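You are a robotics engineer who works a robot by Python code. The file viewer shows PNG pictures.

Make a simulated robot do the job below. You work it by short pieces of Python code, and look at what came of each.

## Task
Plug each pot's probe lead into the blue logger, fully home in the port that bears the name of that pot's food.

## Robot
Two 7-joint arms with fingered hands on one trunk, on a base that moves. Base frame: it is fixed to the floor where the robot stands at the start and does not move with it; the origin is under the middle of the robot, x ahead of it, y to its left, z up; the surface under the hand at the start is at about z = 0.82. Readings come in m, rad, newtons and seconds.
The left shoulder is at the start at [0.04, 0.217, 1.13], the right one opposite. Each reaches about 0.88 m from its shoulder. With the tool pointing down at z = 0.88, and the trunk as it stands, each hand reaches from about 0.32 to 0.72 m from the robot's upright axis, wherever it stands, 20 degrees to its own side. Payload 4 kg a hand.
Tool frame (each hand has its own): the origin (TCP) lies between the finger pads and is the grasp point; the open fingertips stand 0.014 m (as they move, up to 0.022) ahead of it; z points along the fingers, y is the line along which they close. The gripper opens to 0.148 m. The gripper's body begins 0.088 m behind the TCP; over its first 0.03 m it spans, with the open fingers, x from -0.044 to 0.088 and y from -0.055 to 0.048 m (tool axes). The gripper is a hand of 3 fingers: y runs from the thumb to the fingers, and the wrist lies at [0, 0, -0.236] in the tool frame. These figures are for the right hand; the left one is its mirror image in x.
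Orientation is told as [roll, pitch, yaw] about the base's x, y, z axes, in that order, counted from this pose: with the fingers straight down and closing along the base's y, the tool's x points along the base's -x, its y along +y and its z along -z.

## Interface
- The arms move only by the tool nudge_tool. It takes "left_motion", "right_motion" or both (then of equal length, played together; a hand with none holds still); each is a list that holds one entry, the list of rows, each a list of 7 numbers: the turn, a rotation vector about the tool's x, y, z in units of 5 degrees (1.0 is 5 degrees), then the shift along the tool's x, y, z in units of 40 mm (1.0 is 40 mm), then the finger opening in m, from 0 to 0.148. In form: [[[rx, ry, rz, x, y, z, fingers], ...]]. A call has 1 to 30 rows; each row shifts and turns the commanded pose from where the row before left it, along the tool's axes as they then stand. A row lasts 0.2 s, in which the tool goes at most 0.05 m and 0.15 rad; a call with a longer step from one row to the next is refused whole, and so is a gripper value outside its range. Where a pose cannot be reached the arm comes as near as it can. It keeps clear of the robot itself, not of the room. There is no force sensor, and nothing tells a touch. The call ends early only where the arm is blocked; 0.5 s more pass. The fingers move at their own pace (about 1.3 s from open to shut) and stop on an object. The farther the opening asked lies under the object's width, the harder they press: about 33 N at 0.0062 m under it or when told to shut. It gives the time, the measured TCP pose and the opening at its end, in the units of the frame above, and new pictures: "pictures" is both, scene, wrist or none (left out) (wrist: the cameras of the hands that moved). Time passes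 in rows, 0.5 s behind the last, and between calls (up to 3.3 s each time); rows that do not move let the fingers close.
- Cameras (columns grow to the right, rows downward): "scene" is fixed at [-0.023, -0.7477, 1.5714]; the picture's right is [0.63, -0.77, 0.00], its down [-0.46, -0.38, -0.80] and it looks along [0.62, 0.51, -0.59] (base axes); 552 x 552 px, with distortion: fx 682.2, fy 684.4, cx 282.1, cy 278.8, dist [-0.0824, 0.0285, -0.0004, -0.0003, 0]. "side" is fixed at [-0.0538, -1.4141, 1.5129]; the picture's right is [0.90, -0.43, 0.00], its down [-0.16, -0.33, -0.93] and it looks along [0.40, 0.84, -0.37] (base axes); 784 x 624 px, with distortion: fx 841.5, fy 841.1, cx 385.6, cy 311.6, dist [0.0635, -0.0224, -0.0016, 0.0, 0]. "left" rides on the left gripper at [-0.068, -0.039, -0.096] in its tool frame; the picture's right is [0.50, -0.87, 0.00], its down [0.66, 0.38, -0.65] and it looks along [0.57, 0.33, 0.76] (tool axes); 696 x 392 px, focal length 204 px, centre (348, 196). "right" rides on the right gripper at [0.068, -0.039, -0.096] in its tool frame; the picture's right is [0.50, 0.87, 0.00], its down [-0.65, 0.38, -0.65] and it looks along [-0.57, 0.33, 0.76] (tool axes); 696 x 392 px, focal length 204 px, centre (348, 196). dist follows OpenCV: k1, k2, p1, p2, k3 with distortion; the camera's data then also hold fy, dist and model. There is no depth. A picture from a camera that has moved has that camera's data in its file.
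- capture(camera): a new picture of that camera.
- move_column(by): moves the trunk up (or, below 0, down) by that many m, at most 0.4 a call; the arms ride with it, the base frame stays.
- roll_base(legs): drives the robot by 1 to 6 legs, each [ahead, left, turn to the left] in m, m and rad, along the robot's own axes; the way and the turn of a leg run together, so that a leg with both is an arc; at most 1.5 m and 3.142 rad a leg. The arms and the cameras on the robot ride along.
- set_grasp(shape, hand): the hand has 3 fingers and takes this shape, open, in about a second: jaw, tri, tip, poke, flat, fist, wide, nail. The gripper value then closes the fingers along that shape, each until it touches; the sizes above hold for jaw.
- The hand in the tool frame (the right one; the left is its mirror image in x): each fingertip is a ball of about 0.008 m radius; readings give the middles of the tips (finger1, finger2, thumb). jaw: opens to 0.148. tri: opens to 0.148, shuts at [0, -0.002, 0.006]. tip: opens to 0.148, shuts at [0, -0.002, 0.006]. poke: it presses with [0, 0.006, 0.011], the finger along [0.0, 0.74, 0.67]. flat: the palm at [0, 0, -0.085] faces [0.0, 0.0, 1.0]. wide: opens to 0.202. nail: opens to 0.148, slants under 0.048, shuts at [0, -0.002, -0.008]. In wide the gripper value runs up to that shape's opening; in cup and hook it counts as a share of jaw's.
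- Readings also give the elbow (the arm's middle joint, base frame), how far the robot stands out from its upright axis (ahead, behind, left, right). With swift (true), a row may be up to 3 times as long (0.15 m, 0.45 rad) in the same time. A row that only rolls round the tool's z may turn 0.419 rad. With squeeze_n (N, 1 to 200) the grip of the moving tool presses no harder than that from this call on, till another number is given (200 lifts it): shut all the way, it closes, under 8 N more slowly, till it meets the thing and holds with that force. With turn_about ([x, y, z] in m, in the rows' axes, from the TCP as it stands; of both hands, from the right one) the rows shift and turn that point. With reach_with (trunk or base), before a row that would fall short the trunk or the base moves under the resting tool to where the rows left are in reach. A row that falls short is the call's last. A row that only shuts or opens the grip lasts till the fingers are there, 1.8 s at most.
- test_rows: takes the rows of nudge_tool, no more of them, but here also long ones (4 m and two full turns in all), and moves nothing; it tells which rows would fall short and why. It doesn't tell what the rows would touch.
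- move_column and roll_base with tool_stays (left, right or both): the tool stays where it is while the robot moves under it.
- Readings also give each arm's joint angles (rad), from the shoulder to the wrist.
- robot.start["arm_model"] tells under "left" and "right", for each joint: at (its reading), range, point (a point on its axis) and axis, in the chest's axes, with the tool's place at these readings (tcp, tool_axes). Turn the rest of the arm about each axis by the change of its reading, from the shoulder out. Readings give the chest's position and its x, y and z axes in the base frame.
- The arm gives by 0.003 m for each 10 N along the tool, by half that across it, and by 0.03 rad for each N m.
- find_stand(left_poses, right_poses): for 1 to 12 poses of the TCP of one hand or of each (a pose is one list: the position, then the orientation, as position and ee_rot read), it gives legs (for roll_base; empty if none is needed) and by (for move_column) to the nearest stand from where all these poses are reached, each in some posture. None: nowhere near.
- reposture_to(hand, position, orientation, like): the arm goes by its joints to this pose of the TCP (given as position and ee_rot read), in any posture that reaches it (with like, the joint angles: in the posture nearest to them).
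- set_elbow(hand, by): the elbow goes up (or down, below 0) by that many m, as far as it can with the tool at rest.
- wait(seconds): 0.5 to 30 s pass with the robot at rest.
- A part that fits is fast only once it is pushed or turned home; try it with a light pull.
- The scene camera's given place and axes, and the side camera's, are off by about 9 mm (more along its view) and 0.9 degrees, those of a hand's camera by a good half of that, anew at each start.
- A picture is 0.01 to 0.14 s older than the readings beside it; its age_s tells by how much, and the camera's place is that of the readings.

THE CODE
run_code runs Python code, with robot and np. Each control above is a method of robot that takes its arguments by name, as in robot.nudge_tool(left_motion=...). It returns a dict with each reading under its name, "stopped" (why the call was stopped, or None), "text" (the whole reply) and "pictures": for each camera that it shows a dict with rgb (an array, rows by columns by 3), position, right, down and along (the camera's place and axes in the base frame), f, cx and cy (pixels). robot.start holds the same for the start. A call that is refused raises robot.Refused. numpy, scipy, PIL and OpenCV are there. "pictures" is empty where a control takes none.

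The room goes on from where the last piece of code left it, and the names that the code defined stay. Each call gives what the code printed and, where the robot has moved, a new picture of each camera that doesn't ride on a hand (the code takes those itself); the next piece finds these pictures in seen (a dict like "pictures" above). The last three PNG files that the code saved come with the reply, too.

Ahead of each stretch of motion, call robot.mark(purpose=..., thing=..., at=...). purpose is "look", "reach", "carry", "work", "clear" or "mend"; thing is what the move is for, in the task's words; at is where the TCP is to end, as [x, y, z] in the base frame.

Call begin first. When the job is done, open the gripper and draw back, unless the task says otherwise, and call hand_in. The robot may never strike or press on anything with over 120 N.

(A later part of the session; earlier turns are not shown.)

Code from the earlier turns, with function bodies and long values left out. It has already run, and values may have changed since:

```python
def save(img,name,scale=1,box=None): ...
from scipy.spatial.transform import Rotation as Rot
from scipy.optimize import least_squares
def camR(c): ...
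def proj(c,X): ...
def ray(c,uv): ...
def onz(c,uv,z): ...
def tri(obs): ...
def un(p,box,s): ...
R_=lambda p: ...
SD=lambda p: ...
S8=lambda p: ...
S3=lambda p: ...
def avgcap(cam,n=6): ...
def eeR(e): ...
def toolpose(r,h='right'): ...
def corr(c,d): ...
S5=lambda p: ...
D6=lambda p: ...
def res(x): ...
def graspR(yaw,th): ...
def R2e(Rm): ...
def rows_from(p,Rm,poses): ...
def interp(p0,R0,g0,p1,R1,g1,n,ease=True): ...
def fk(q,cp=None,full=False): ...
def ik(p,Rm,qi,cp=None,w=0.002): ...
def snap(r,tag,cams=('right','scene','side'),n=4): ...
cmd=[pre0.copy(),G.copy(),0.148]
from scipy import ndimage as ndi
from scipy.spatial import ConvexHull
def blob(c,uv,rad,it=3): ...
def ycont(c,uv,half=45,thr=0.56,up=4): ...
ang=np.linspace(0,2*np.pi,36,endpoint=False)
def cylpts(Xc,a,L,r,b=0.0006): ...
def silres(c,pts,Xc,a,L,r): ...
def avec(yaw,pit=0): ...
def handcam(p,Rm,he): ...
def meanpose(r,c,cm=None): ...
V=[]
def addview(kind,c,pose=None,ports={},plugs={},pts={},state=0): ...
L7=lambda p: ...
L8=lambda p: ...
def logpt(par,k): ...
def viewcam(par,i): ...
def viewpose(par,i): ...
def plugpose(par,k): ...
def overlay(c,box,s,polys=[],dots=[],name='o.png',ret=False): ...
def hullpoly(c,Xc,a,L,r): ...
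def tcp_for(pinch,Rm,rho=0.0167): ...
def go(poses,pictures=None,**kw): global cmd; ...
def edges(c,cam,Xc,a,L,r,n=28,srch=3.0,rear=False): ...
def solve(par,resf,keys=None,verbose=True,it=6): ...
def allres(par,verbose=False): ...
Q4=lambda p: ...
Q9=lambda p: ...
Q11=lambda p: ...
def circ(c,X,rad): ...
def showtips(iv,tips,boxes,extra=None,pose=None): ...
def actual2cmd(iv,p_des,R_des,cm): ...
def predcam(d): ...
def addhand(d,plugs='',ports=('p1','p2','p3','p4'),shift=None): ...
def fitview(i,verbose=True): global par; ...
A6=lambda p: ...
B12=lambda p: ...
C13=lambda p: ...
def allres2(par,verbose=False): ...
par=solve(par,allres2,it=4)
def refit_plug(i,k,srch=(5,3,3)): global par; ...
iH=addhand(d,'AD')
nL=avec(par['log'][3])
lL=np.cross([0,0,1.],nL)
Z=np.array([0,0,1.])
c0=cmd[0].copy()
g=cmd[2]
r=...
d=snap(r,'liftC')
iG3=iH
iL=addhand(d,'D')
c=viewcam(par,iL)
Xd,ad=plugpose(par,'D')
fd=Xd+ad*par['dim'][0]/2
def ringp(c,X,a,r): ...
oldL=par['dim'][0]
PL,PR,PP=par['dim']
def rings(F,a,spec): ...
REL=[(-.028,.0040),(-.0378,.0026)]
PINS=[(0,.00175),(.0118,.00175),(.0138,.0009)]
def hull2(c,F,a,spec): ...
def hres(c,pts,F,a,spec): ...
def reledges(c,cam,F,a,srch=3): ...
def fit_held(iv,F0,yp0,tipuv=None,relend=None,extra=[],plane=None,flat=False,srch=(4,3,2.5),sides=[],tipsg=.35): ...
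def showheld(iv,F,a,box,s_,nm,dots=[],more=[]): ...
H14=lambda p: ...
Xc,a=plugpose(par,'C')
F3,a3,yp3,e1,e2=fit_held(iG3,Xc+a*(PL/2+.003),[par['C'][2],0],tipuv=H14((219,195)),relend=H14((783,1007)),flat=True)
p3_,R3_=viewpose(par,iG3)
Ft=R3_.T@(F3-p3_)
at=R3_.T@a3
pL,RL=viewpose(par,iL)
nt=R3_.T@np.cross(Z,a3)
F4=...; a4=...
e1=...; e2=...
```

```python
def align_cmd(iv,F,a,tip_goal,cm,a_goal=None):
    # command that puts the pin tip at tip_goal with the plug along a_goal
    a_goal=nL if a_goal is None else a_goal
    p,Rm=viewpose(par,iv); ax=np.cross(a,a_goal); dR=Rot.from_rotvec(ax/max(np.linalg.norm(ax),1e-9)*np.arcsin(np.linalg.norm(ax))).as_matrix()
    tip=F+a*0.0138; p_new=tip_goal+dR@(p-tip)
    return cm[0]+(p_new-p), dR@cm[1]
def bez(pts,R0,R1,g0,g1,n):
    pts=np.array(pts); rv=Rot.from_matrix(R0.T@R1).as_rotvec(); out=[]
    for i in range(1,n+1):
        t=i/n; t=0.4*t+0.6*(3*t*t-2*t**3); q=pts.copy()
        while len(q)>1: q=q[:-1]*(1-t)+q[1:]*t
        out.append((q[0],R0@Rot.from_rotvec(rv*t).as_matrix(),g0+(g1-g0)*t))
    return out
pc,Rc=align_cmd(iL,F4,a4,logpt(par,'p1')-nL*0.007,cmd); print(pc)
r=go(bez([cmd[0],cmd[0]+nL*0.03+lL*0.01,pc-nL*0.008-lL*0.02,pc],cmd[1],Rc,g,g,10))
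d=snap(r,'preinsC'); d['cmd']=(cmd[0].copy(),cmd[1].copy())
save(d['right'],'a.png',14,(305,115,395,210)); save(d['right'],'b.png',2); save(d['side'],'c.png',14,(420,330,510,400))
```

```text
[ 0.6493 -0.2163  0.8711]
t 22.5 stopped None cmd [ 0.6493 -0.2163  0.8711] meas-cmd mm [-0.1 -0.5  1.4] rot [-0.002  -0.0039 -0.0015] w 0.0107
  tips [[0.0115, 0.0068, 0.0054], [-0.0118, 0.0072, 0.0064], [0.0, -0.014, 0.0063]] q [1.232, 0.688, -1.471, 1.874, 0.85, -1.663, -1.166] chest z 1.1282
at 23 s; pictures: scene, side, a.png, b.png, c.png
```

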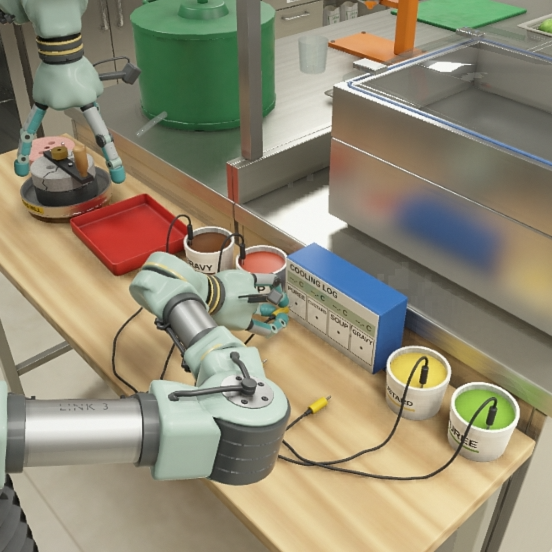

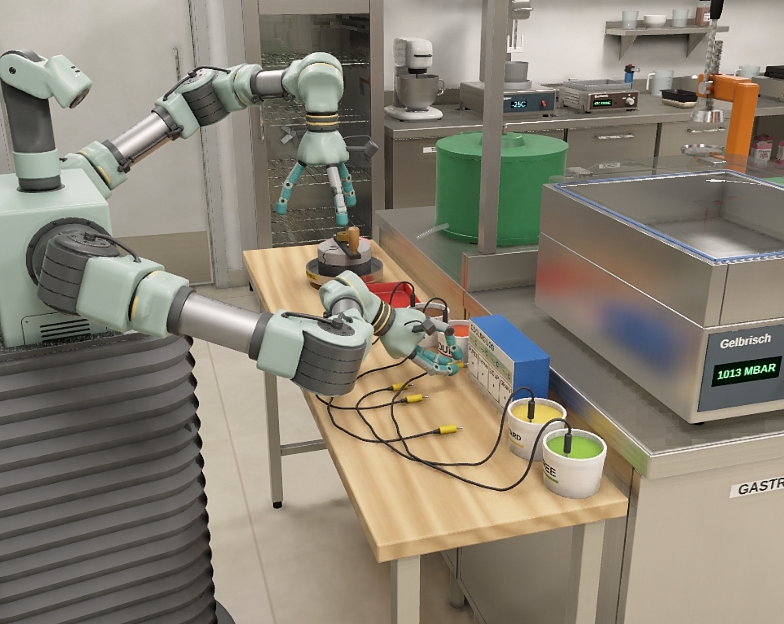

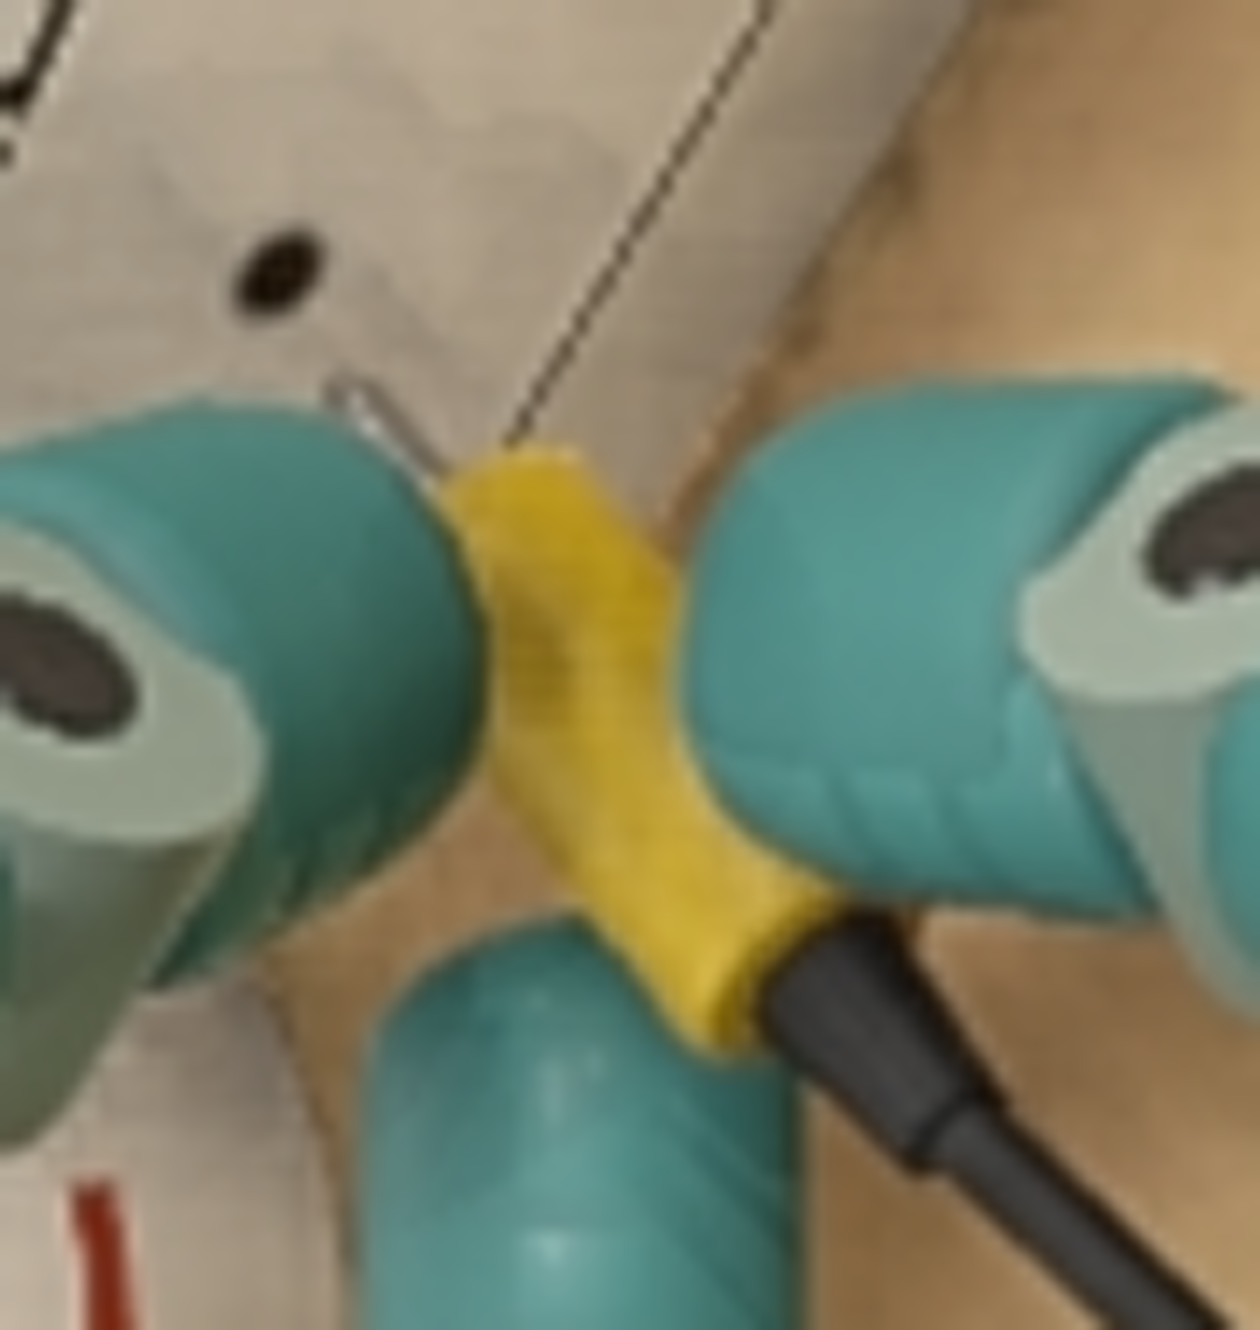

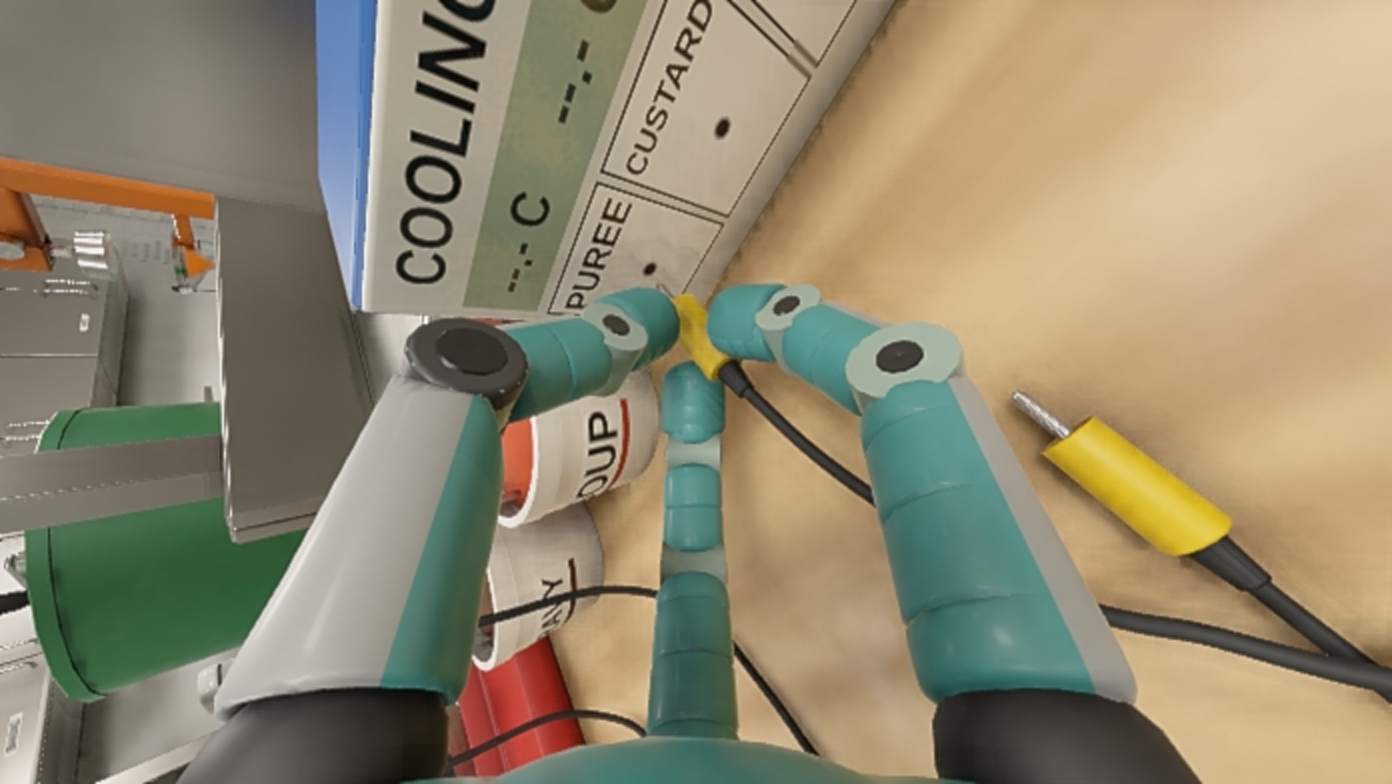

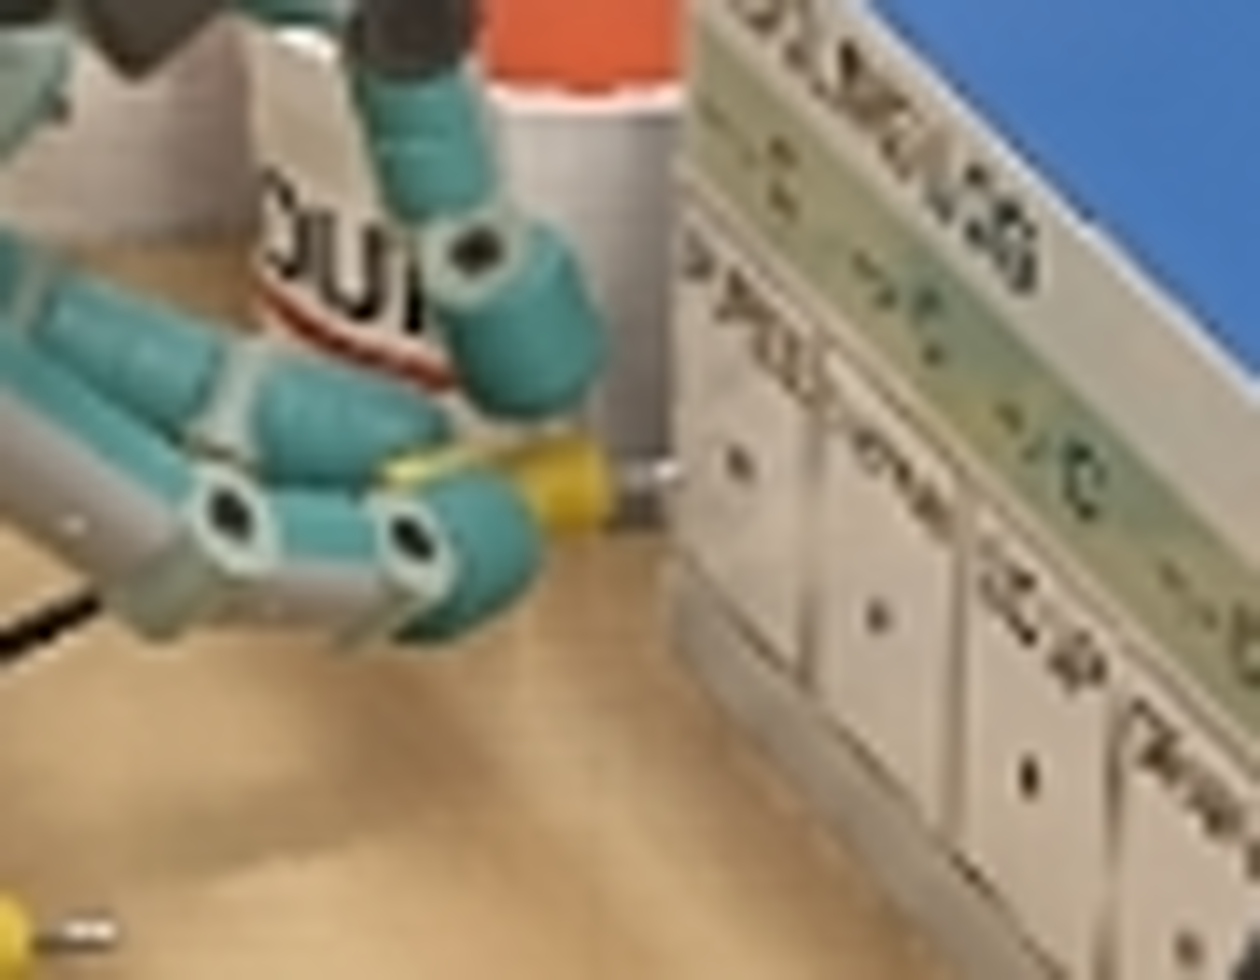

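```python
pL,RL=viewpose(par,iL); Ft=RL.T@(F4-pL); at=RL.T@a4
piv_t=R3_.T@(F3-a3*0.024-p3_)
iP=addhand(d,''); print(V[iP]['pts'])
J14=lambda p:np.array(un(p,(305,115),14))
def held_here(iv,Ft,at,tipuv=None,relend=None,s1=.0003,s2=.03,piv=None,**kw):
    p,Rm=viewpose(par,iv); a=Rm@at; piv=piv_t if piv is None else piv
    F,a,yp,e1,e2=fit_held(iv,p+Rm@Ft,[np.arctan2(a[1],a[0]),np.arcsin(a[2])],tipuv=tipuv,relend=relend,plane=(p+Rm@piv,Rm@nt,s1,s2),**kw)
    return F,a,e1,e2
def report(F,a,k):
    B=np.c_[nL,lL,Z]; print('tip-port (in,left,up) mm',(F+a*.0138-logpt(par,k))@B*1e3,'axis dev deg (left,up)',np.degrees((a@B)[1:]))
F,a,e1,e2=held_here(iP,Ft,at,tipuv=J14((340,380)),relend=J14((962,1135))); report(F,a,'p1')
F_,a_,_,_=held_here(iP,Ft,at,tipuv=J14((340,380)),relend=J14((962,1135)),s1=.003,s2=.3); report(F_,a_,'p1')
c=viewcam(par,iP); pp=logpt(par,'p1')
showheld(iP,F,a,(305,115,395,210),14,'a.png',[e1,e2],[(ringp(c,pp,nL,.00225),(0,255,0)),(proj(c,np.array([pp,pp-nL*.05])),(0,255,0))])
addview('side',d['side']); c=viewcam(par,len(V)-1); showheld(len(V)-1,F,a,(440,345,490,385),24,'c.png',more=[(ringp(c,pp,nL,.00225),(0,255,0))])
addview('scene',d['scene']); c=viewcam(par,len(V)-1); showheld(len(V)-1,F,a,(260,285,310,335),20,'b.png',more=[(ringp(c,pp,nL,.00225),(0,255,0))])
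```

```text
rms 0.3297051728952361 10
v28 [ 0.0008 -0.0001 -0.0005  0.0002  0.     -0.0002] +- [0.0003 0.0001 0.0003 0.0018 0.002  0.0018]
{'p1': array([324.417 , 134.2102]), 'p2': array([360.7519,  63.6496])}
F [ 0.6734 -0.2207  0.8601] yaw,pitch deg [-7.6836 -0.3245] sd [0.3283 0.1934 0.3922 0.3988 0.6652] n 10 8 rms 0.6794323342077043
tip-port (in,left,up) mm [-7.6803  0.4636  0.8283] axis dev deg (left,up) [ 1.623  -0.3245]
F [ 0.6734 -0.2206  0.8601] yaw,pitch deg [-7.6128 -0.4059] sd [0.874  0.4673 0.9903 0.7422 1.1956] n 10 8 rms 0.5311495283380026
tip-port (in,left,up) mm [-7.6831  0.4975  0.7988] axis dev deg (left,up) [ 1.6937 -0.4059]
at 23 s; pictures: a.png, c.png, b.png
```

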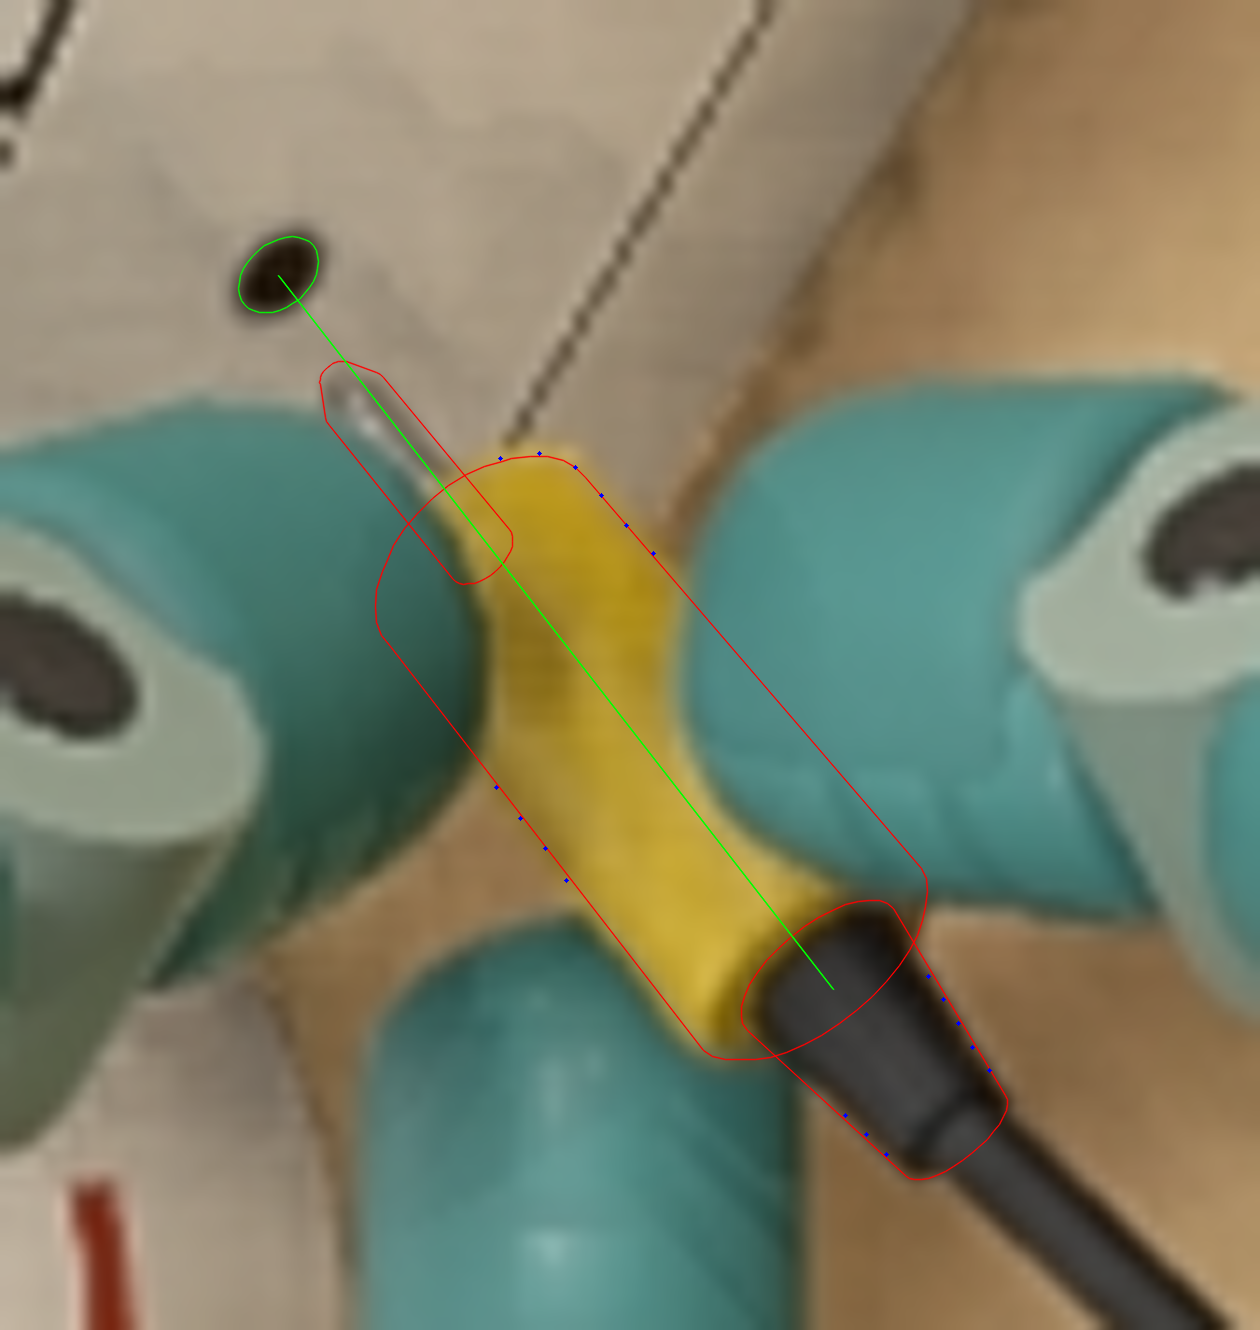

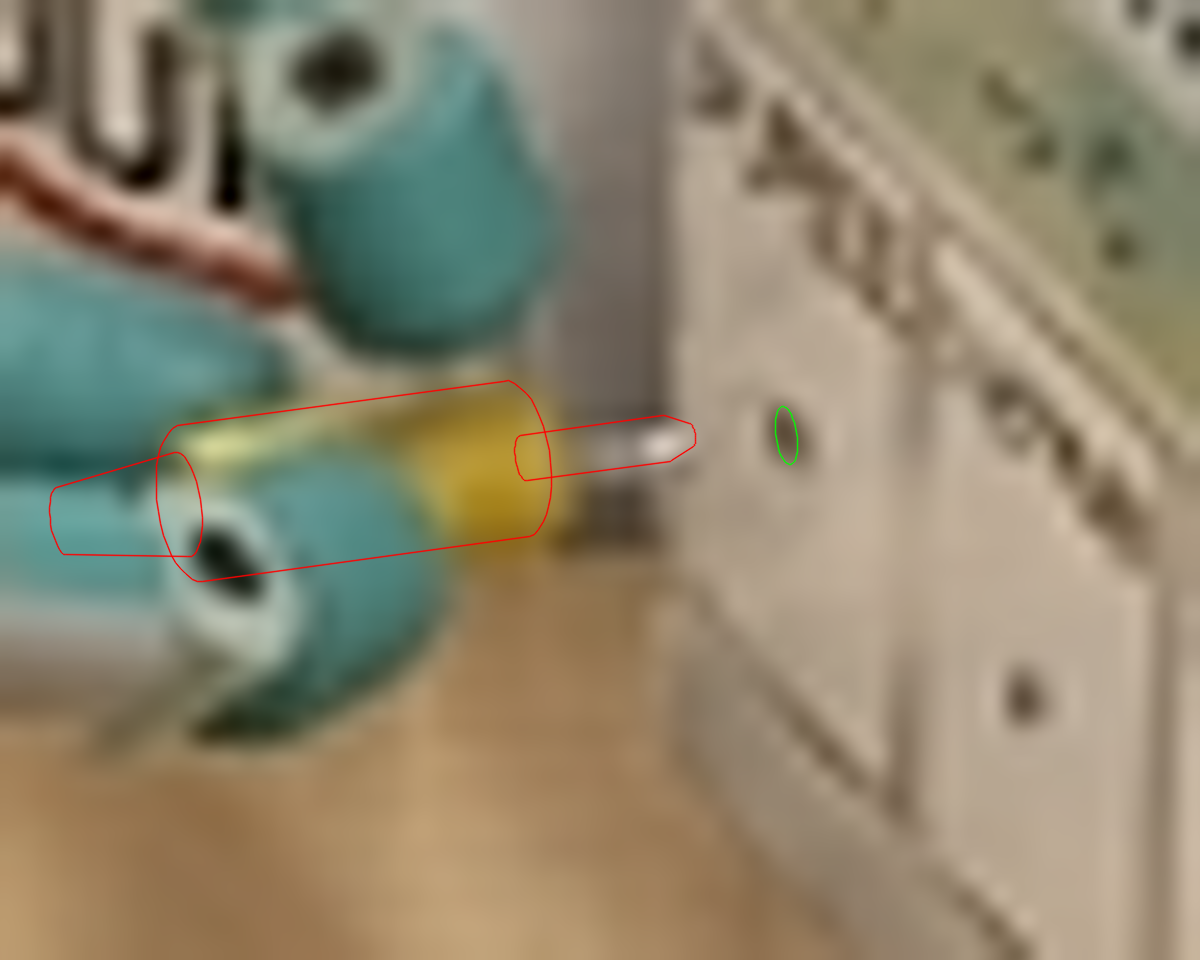

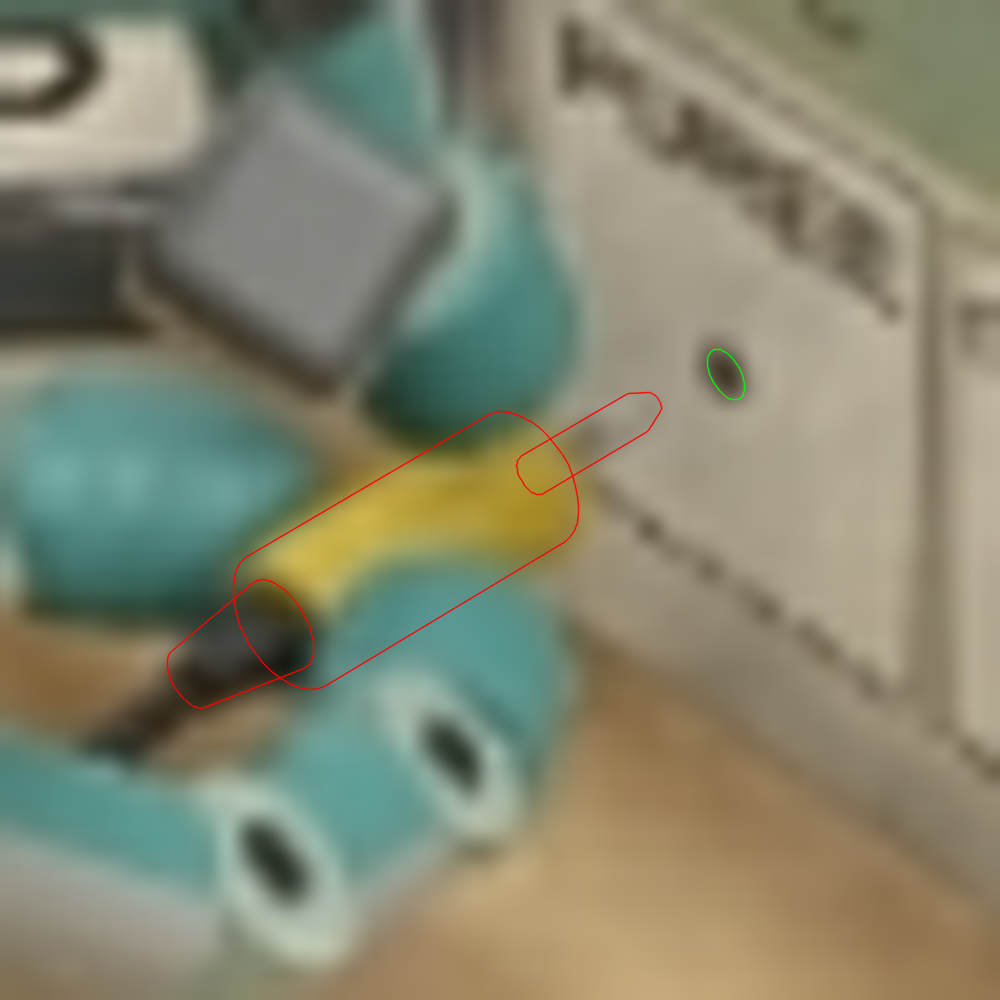

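```python
def rayshift(iv,X,dl):
    o=viewcam(par,iv)['position']; u=(X-o)/np.linalg.norm(X-o); return X+u*dl
Fs=rayshift(iP,F,0.0007); report(Fs,a,'p1')
pp=logpt(par,'p1')
pc,Rc=align_cmd(iP,Fs,a,pp,cmd)   # command for the tip at the face
ins0=pc.copy()
robot.mark(purpose='work',thing='puree probe lead plug into PUREE port',at=(ins0+nL*0.014).tolist())
r=go([(ins0+nL*s,Rc,g) for s in(-0.0055,-0.0035,-0.0015,0.0005,0.0025,0.0045)])
def look_ins(tag,k,box=(305,115,395,210)):
    global d
    d=snap(r,tag); d['cmd']=(cmd[0].copy(),cmd[1].copy())
    iv=addhand(d,'',ports=[q for q in('p1','p2','p3','p4') if q!=k]); print(V[iv]['pts'],'pose-cmd',(viewpose(par,iv)[0]-cmd[0])@np.c_[nL,lL,Z]*1e3)
    return iv
def showport(iv,F,a,k,dots=[]):
    pp=logpt(par,k); c=viewcam(par,iv)
    showheld(iv,F,a,(305,115,395,210),12,'a.png',dots,[(ringp(c,pp,nL,.00225),(0,255,0)),(proj(c,np.array([pp,pp-nL*.05])),(0,255,0))])
    for kind,nm,s_ in(('side','c.png',20),('scene','b.png',18)):
        addview(kind,d[kind]); c=viewcam(par,len(V)-1); u=proj(c,pp).astype(int)
        showheld(len(V)-1,F,a,(u[0]-35,u[1]-20,u[0]+15,u[1]+25),s_,nm,more=[(ringp(c,pp,nL,.00225),(0,255,0))])
pP,RP=viewpose(par,iP); Ft=RP.T@(F-pP); at=RP.T@a
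iv=look_ins('ins1C','p1'); F,a,e1,e2=held_here(iv,Ft,at); report(F,a,'p1'); p,Rm=viewpose(par,iv); print('slip in tool',(Rm.T@(F-p)-Ft)*1e3)
showport(iv,F,a,'p1',[e1,e2])
```

```text
tip-port (in,left,up) mm [-7.2684  0.7636  0.3483] axis dev deg (left,up) [ 1.623  -0.3245]
t 24.1 stopped None cmd [ 0.6609 -0.2178  0.8705] meas-cmd mm [-0.4 -0.2 -0.2] rot [-0.0007  0.0037 -0.0012] w 0.0105
  tips [[0.0115, 0.0068, 0.0054], [-0.0115, 0.0066, 0.0066], [0.0, -0.014, 0.0063]] q [1.237, 0.661, -1.466, 1.82, 0.855, -1.662, -1.166] chest z 1.1282
rms 0.0877753856784499 8
v31 [-0.0001  0.0002 -0.0001  0.      0.      0.    ] +- [0.0007 0.0001 0.0007 0.002  0.002  0.002 ]
{'p2': array([370.0111,  70.4011])} pose-cmd [-0.6006  0.8448  0.2256]
F [ 0.6844 -0.2227  0.8596] yaw,pitch deg [-11.6107   3.0507] sd [0.6001 0.3849 0.8498 1.2267 2.1427] n 10 9 rms 0.3262600081550692
tip-port (in,left,up) mm [ 3.4613 -0.7143  1.1107] axis dev deg (left,up) [-2.3     3.0492]
slip in tool [ 0.9994 -0.2942  0.108 ]
at 24 s; pictures: scene, side, a.png, c.png, b.png
```

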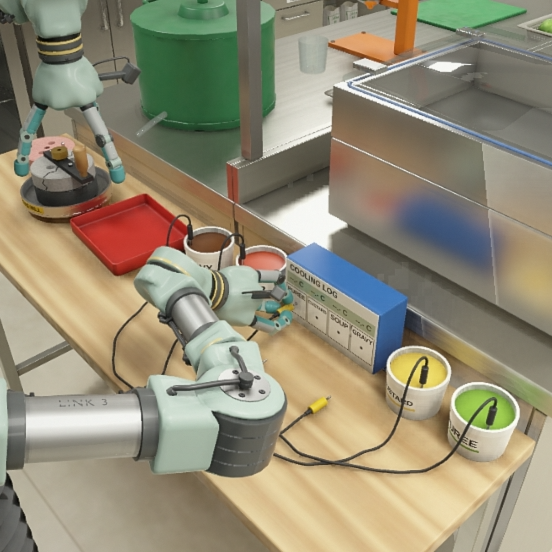

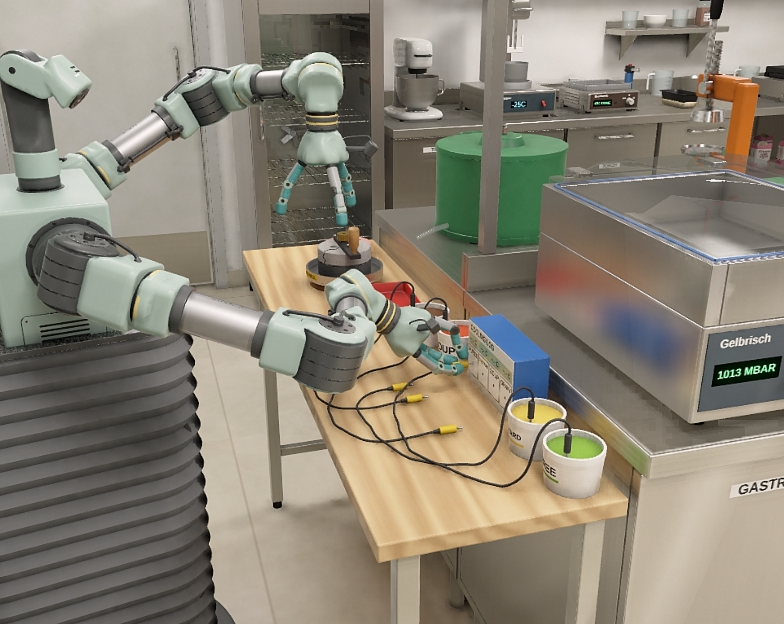

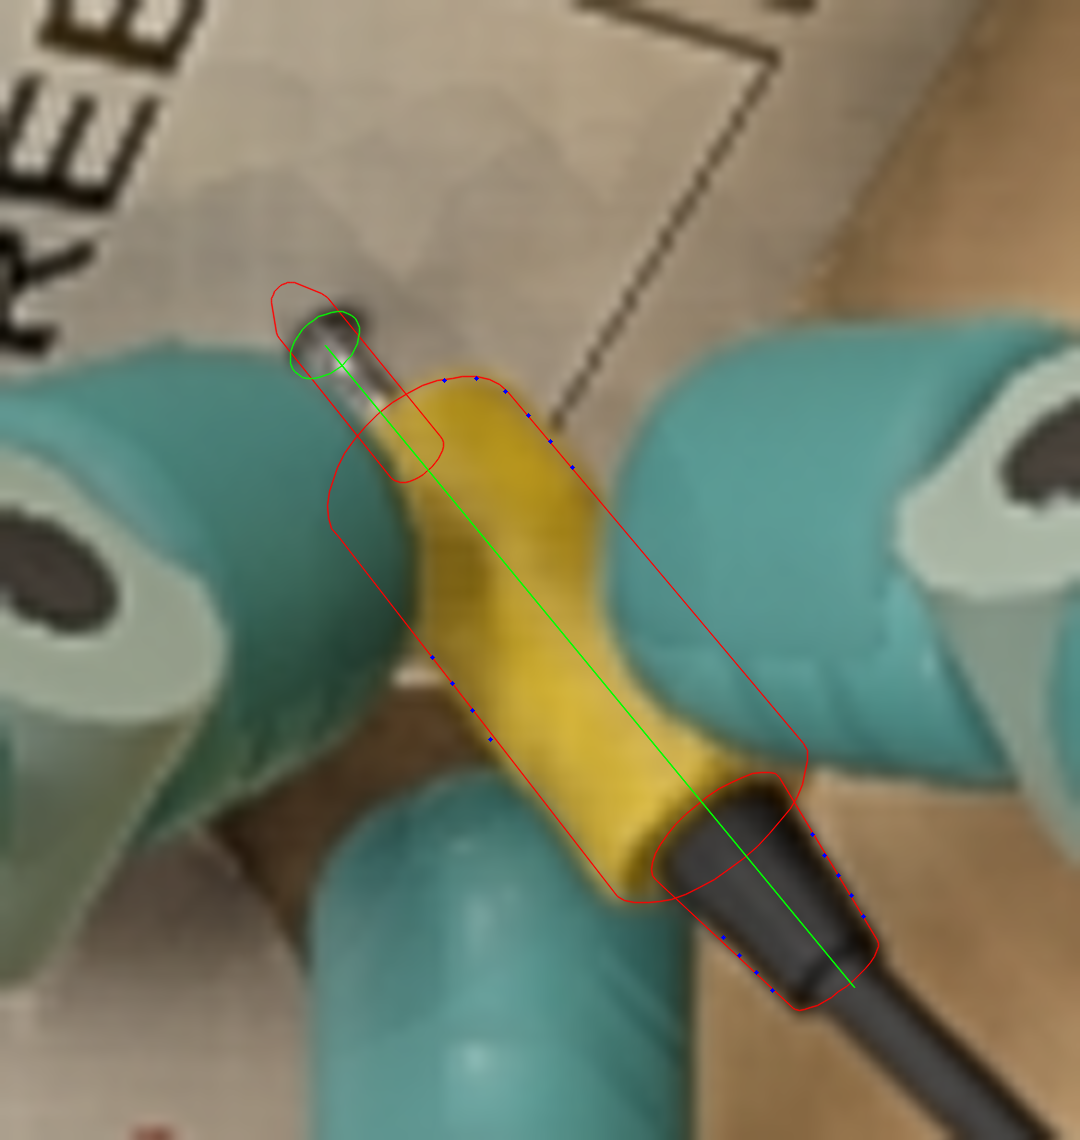

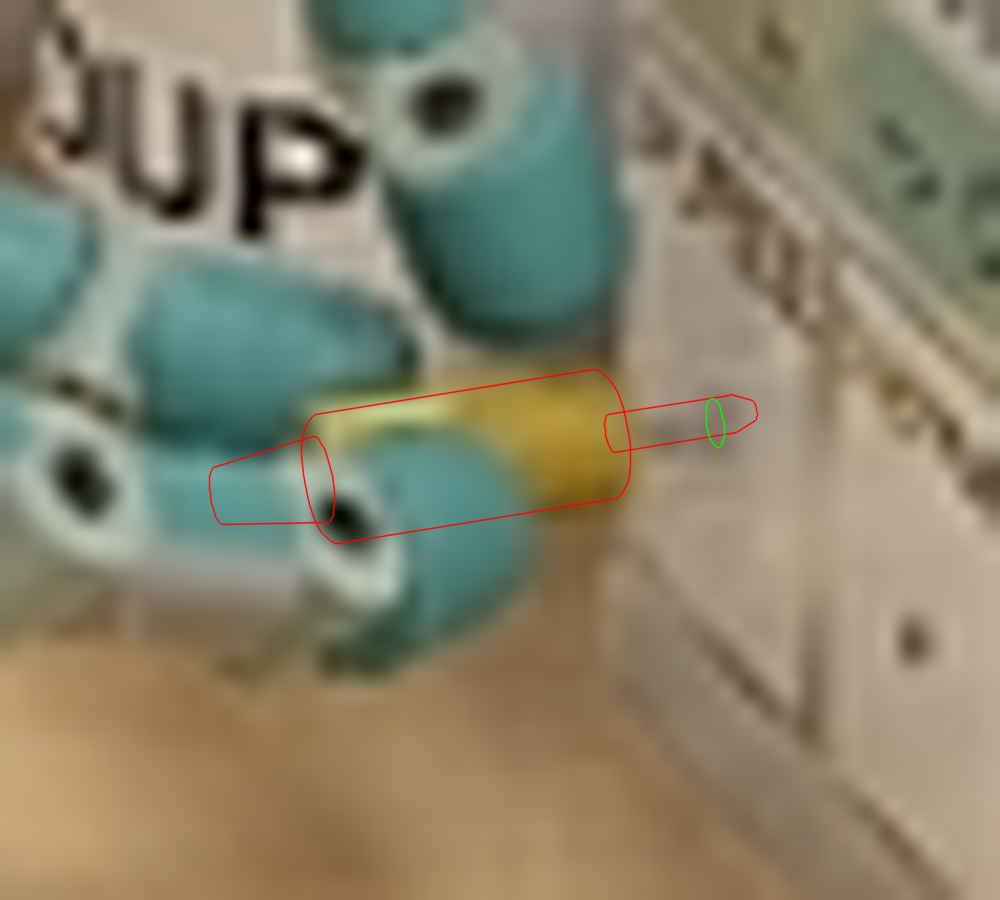

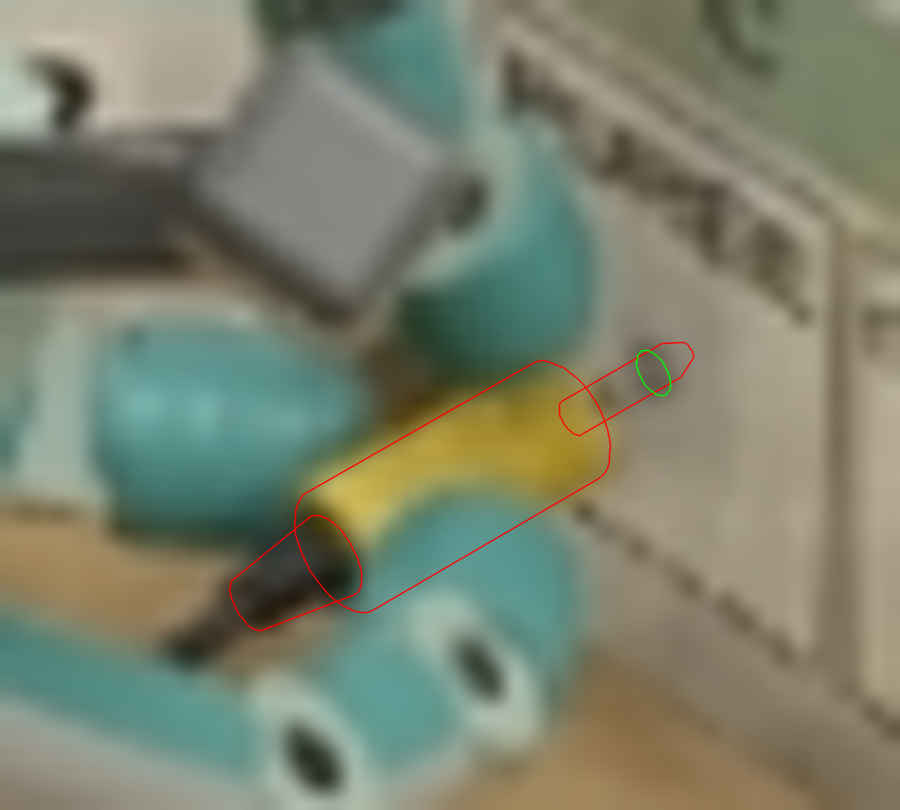

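```python
r=go([(ins0+nL*s,Rc,g) for s in(0.007,0.0095,0.012,0.014,0.0155,0.0165)])
iv=look_ins('ins2C','p1'); F,a,e1,e2=held_here(iv,Ft,at,s2=.01); report(F,a,'p1'); p,Rm=viewpose(par,iv); print('slip in tool',(Rm.T@(F-p)-Ft)*1e3)
showport(iv,F,a,'p1',[e1,e2])
```

```text
t 25.7 stopped None cmd [ 0.6727 -0.2198  0.8705] meas-cmd mm [-3.8  1.4  0.6] rot [ 0.0029  0.0059 -0.0002] w 0.0112
  tips [[0.0121, 0.0068, 0.0054], [-0.0115, 0.0066, 0.0066], [0.0, -0.014, 0.0063]] q [1.244, 0.649, -1.466, 1.775, 0.853, -1.623, -1.199] chest z 1.1276
rms 0.5023682169188448 8
v34 [-0.0009  0.0008 -0.0008  0.0002  0.0001 -0.0001] +- [0.0007 0.0001 0.0008 0.002  0.002  0.002 ]
{'p2': array([379.6211,  77.0349])} pose-cmd [-4.0356  1.1067  0.2891]
F [ 0.6889 -0.2233  0.8596] yaw,pitch deg [-12.6084   3.4453] sd [0.4641 0.2578 0.5825 0.5542 1.074 ] n 9 10 rms 0.24097600785446646
tip-port (in,left,up) mm [ 7.9691 -0.8043  1.233 ] axis dev deg (left,up) [-3.2938  3.4432]
slip in tool [ 1.3551  2.0233 -3.1325]
at 26 s; pictures: scene, side, a.png, c.png, b.png
```

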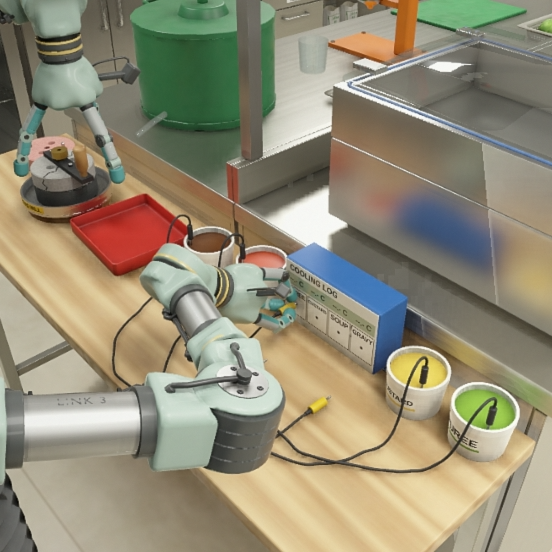

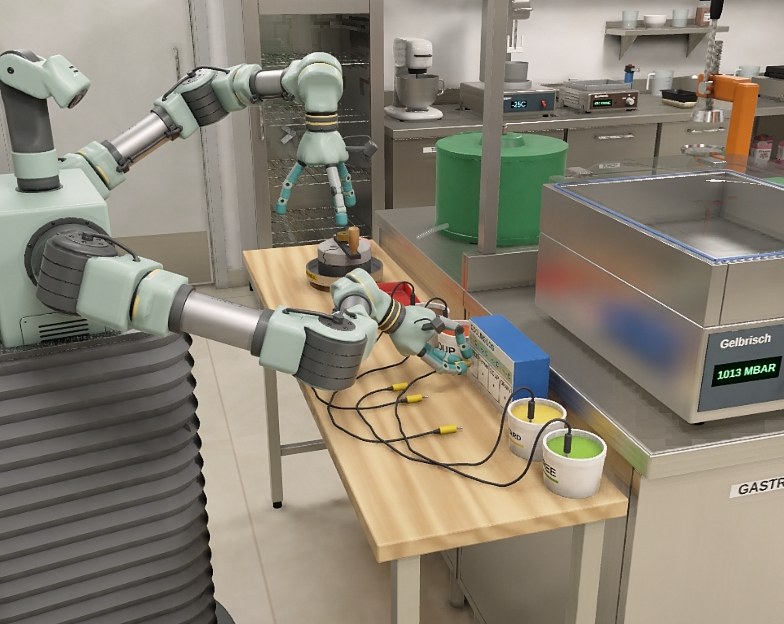

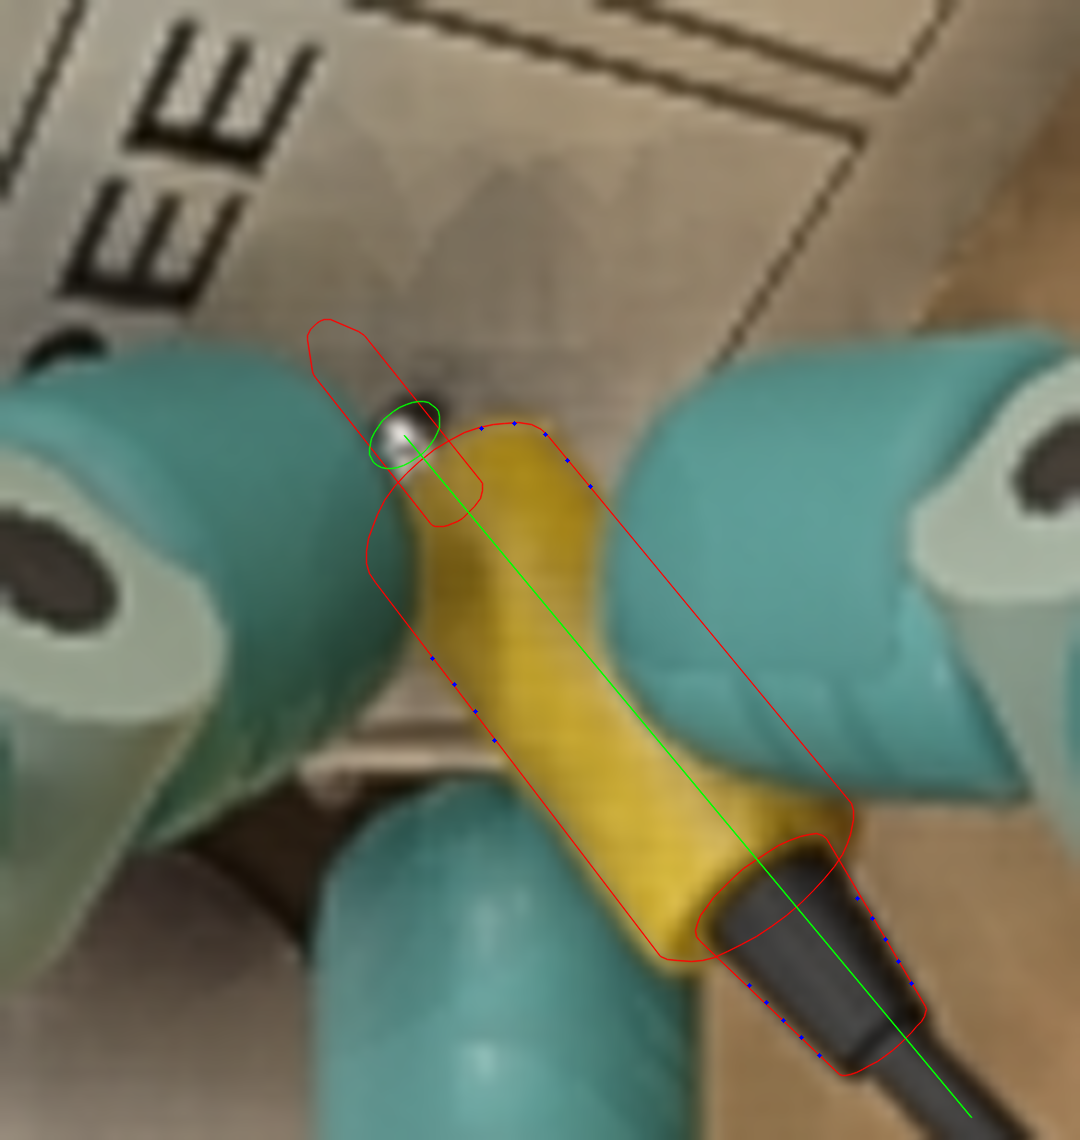

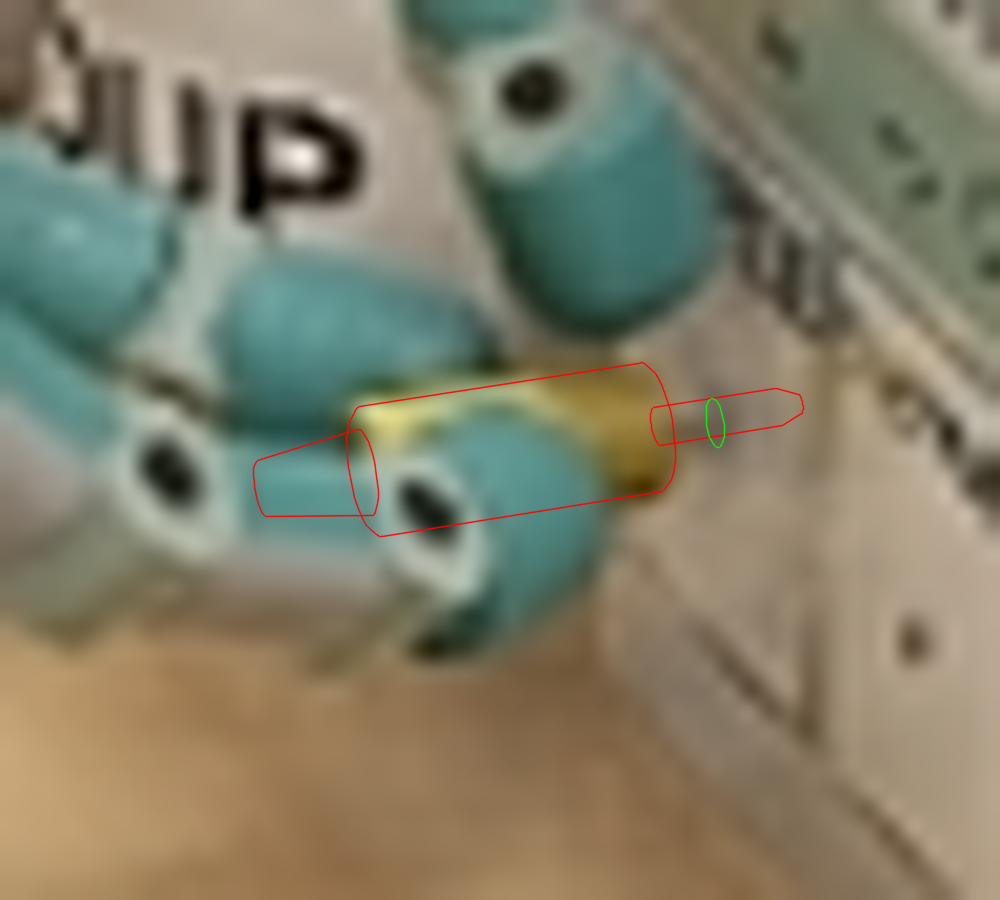

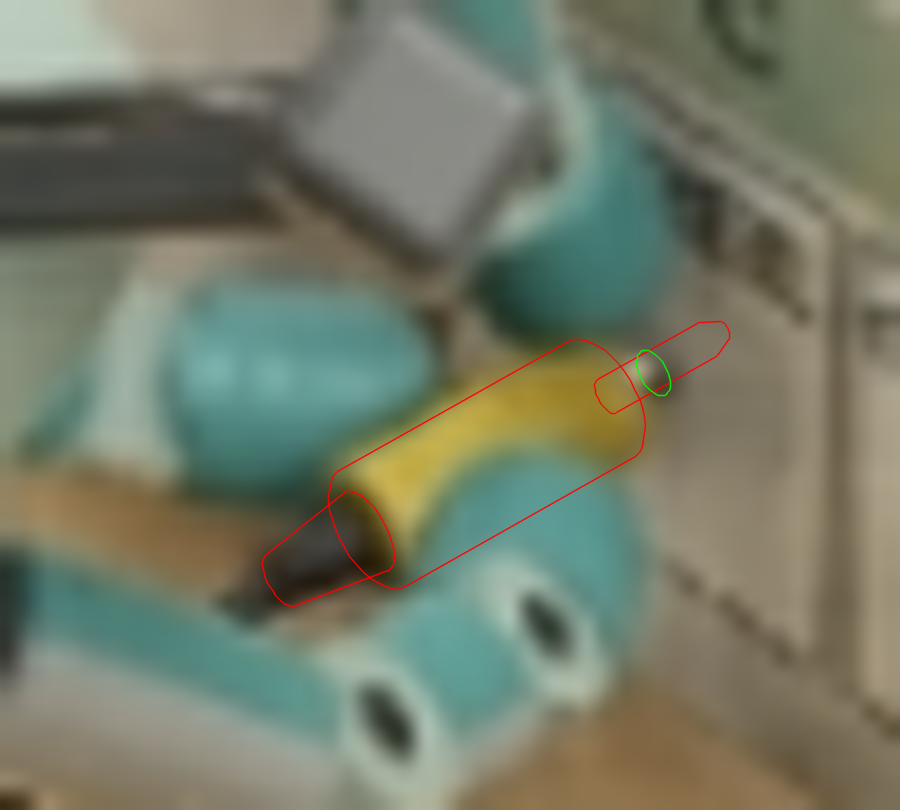

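```python
r=go([(ins0+nL*s,Rc,g) for s in(0.018,0.0195,0.0205)])
iv=look_ins('ins3C','p1'); 
p,Rm=viewpose(par,iv); Ft2=Ft-at*0.004
F,a,e1,e2=held_here(iv,Ft2,at,s2=.01,srch=(6,4,3,2.5)); report(F,a,'p1'); print('slip in tool',(Rm.T@(F-p)-Ft)@at*1e3)
showport(iv,F,a,'p1',[e1,e2])
```

```text
t 26.9 stopped None cmd [ 0.6767 -0.2204  0.8705] meas-cmd mm [-2.8  0.2  1.1] rot [0.0005 0.0044 0.0008] w 0.0098
  tips [[0.0113, 0.0044, 0.005], [-0.0104, 0.0058, 0.0059], [0.0002, -0.0124, 0.0059]] q [1.248, 0.646, -1.466, 1.759, 0.848, -1.609, -1.211] chest z 1.1276
rms 0.34390892472955037 8
v37 [-0.0004  0.0008 -0.0004  0.0001  0.     -0.    ] +- [0.0007 0.0001 0.0008 0.002  0.002  0.002 ]
{'p2': array([386.3814,  82.7004])} pose-cmd [-2.9292  0.8792  1.0548]
F [ 0.6893 -0.2234  0.8595] yaw,pitch deg [-12.7053   4.461 ] sd [0.5429 0.3731 0.6717 0.5668 1.1147] n 7 10 rms 0.3576412811977868
tip-port (in,left,up) mm [ 8.3335 -0.9222  1.4142] axis dev deg (left,up) [-3.3862  4.4565]
slip in tool -8.53861912114917
at 27 s; pictures: scene, side, a.png, c.png, b.png
```

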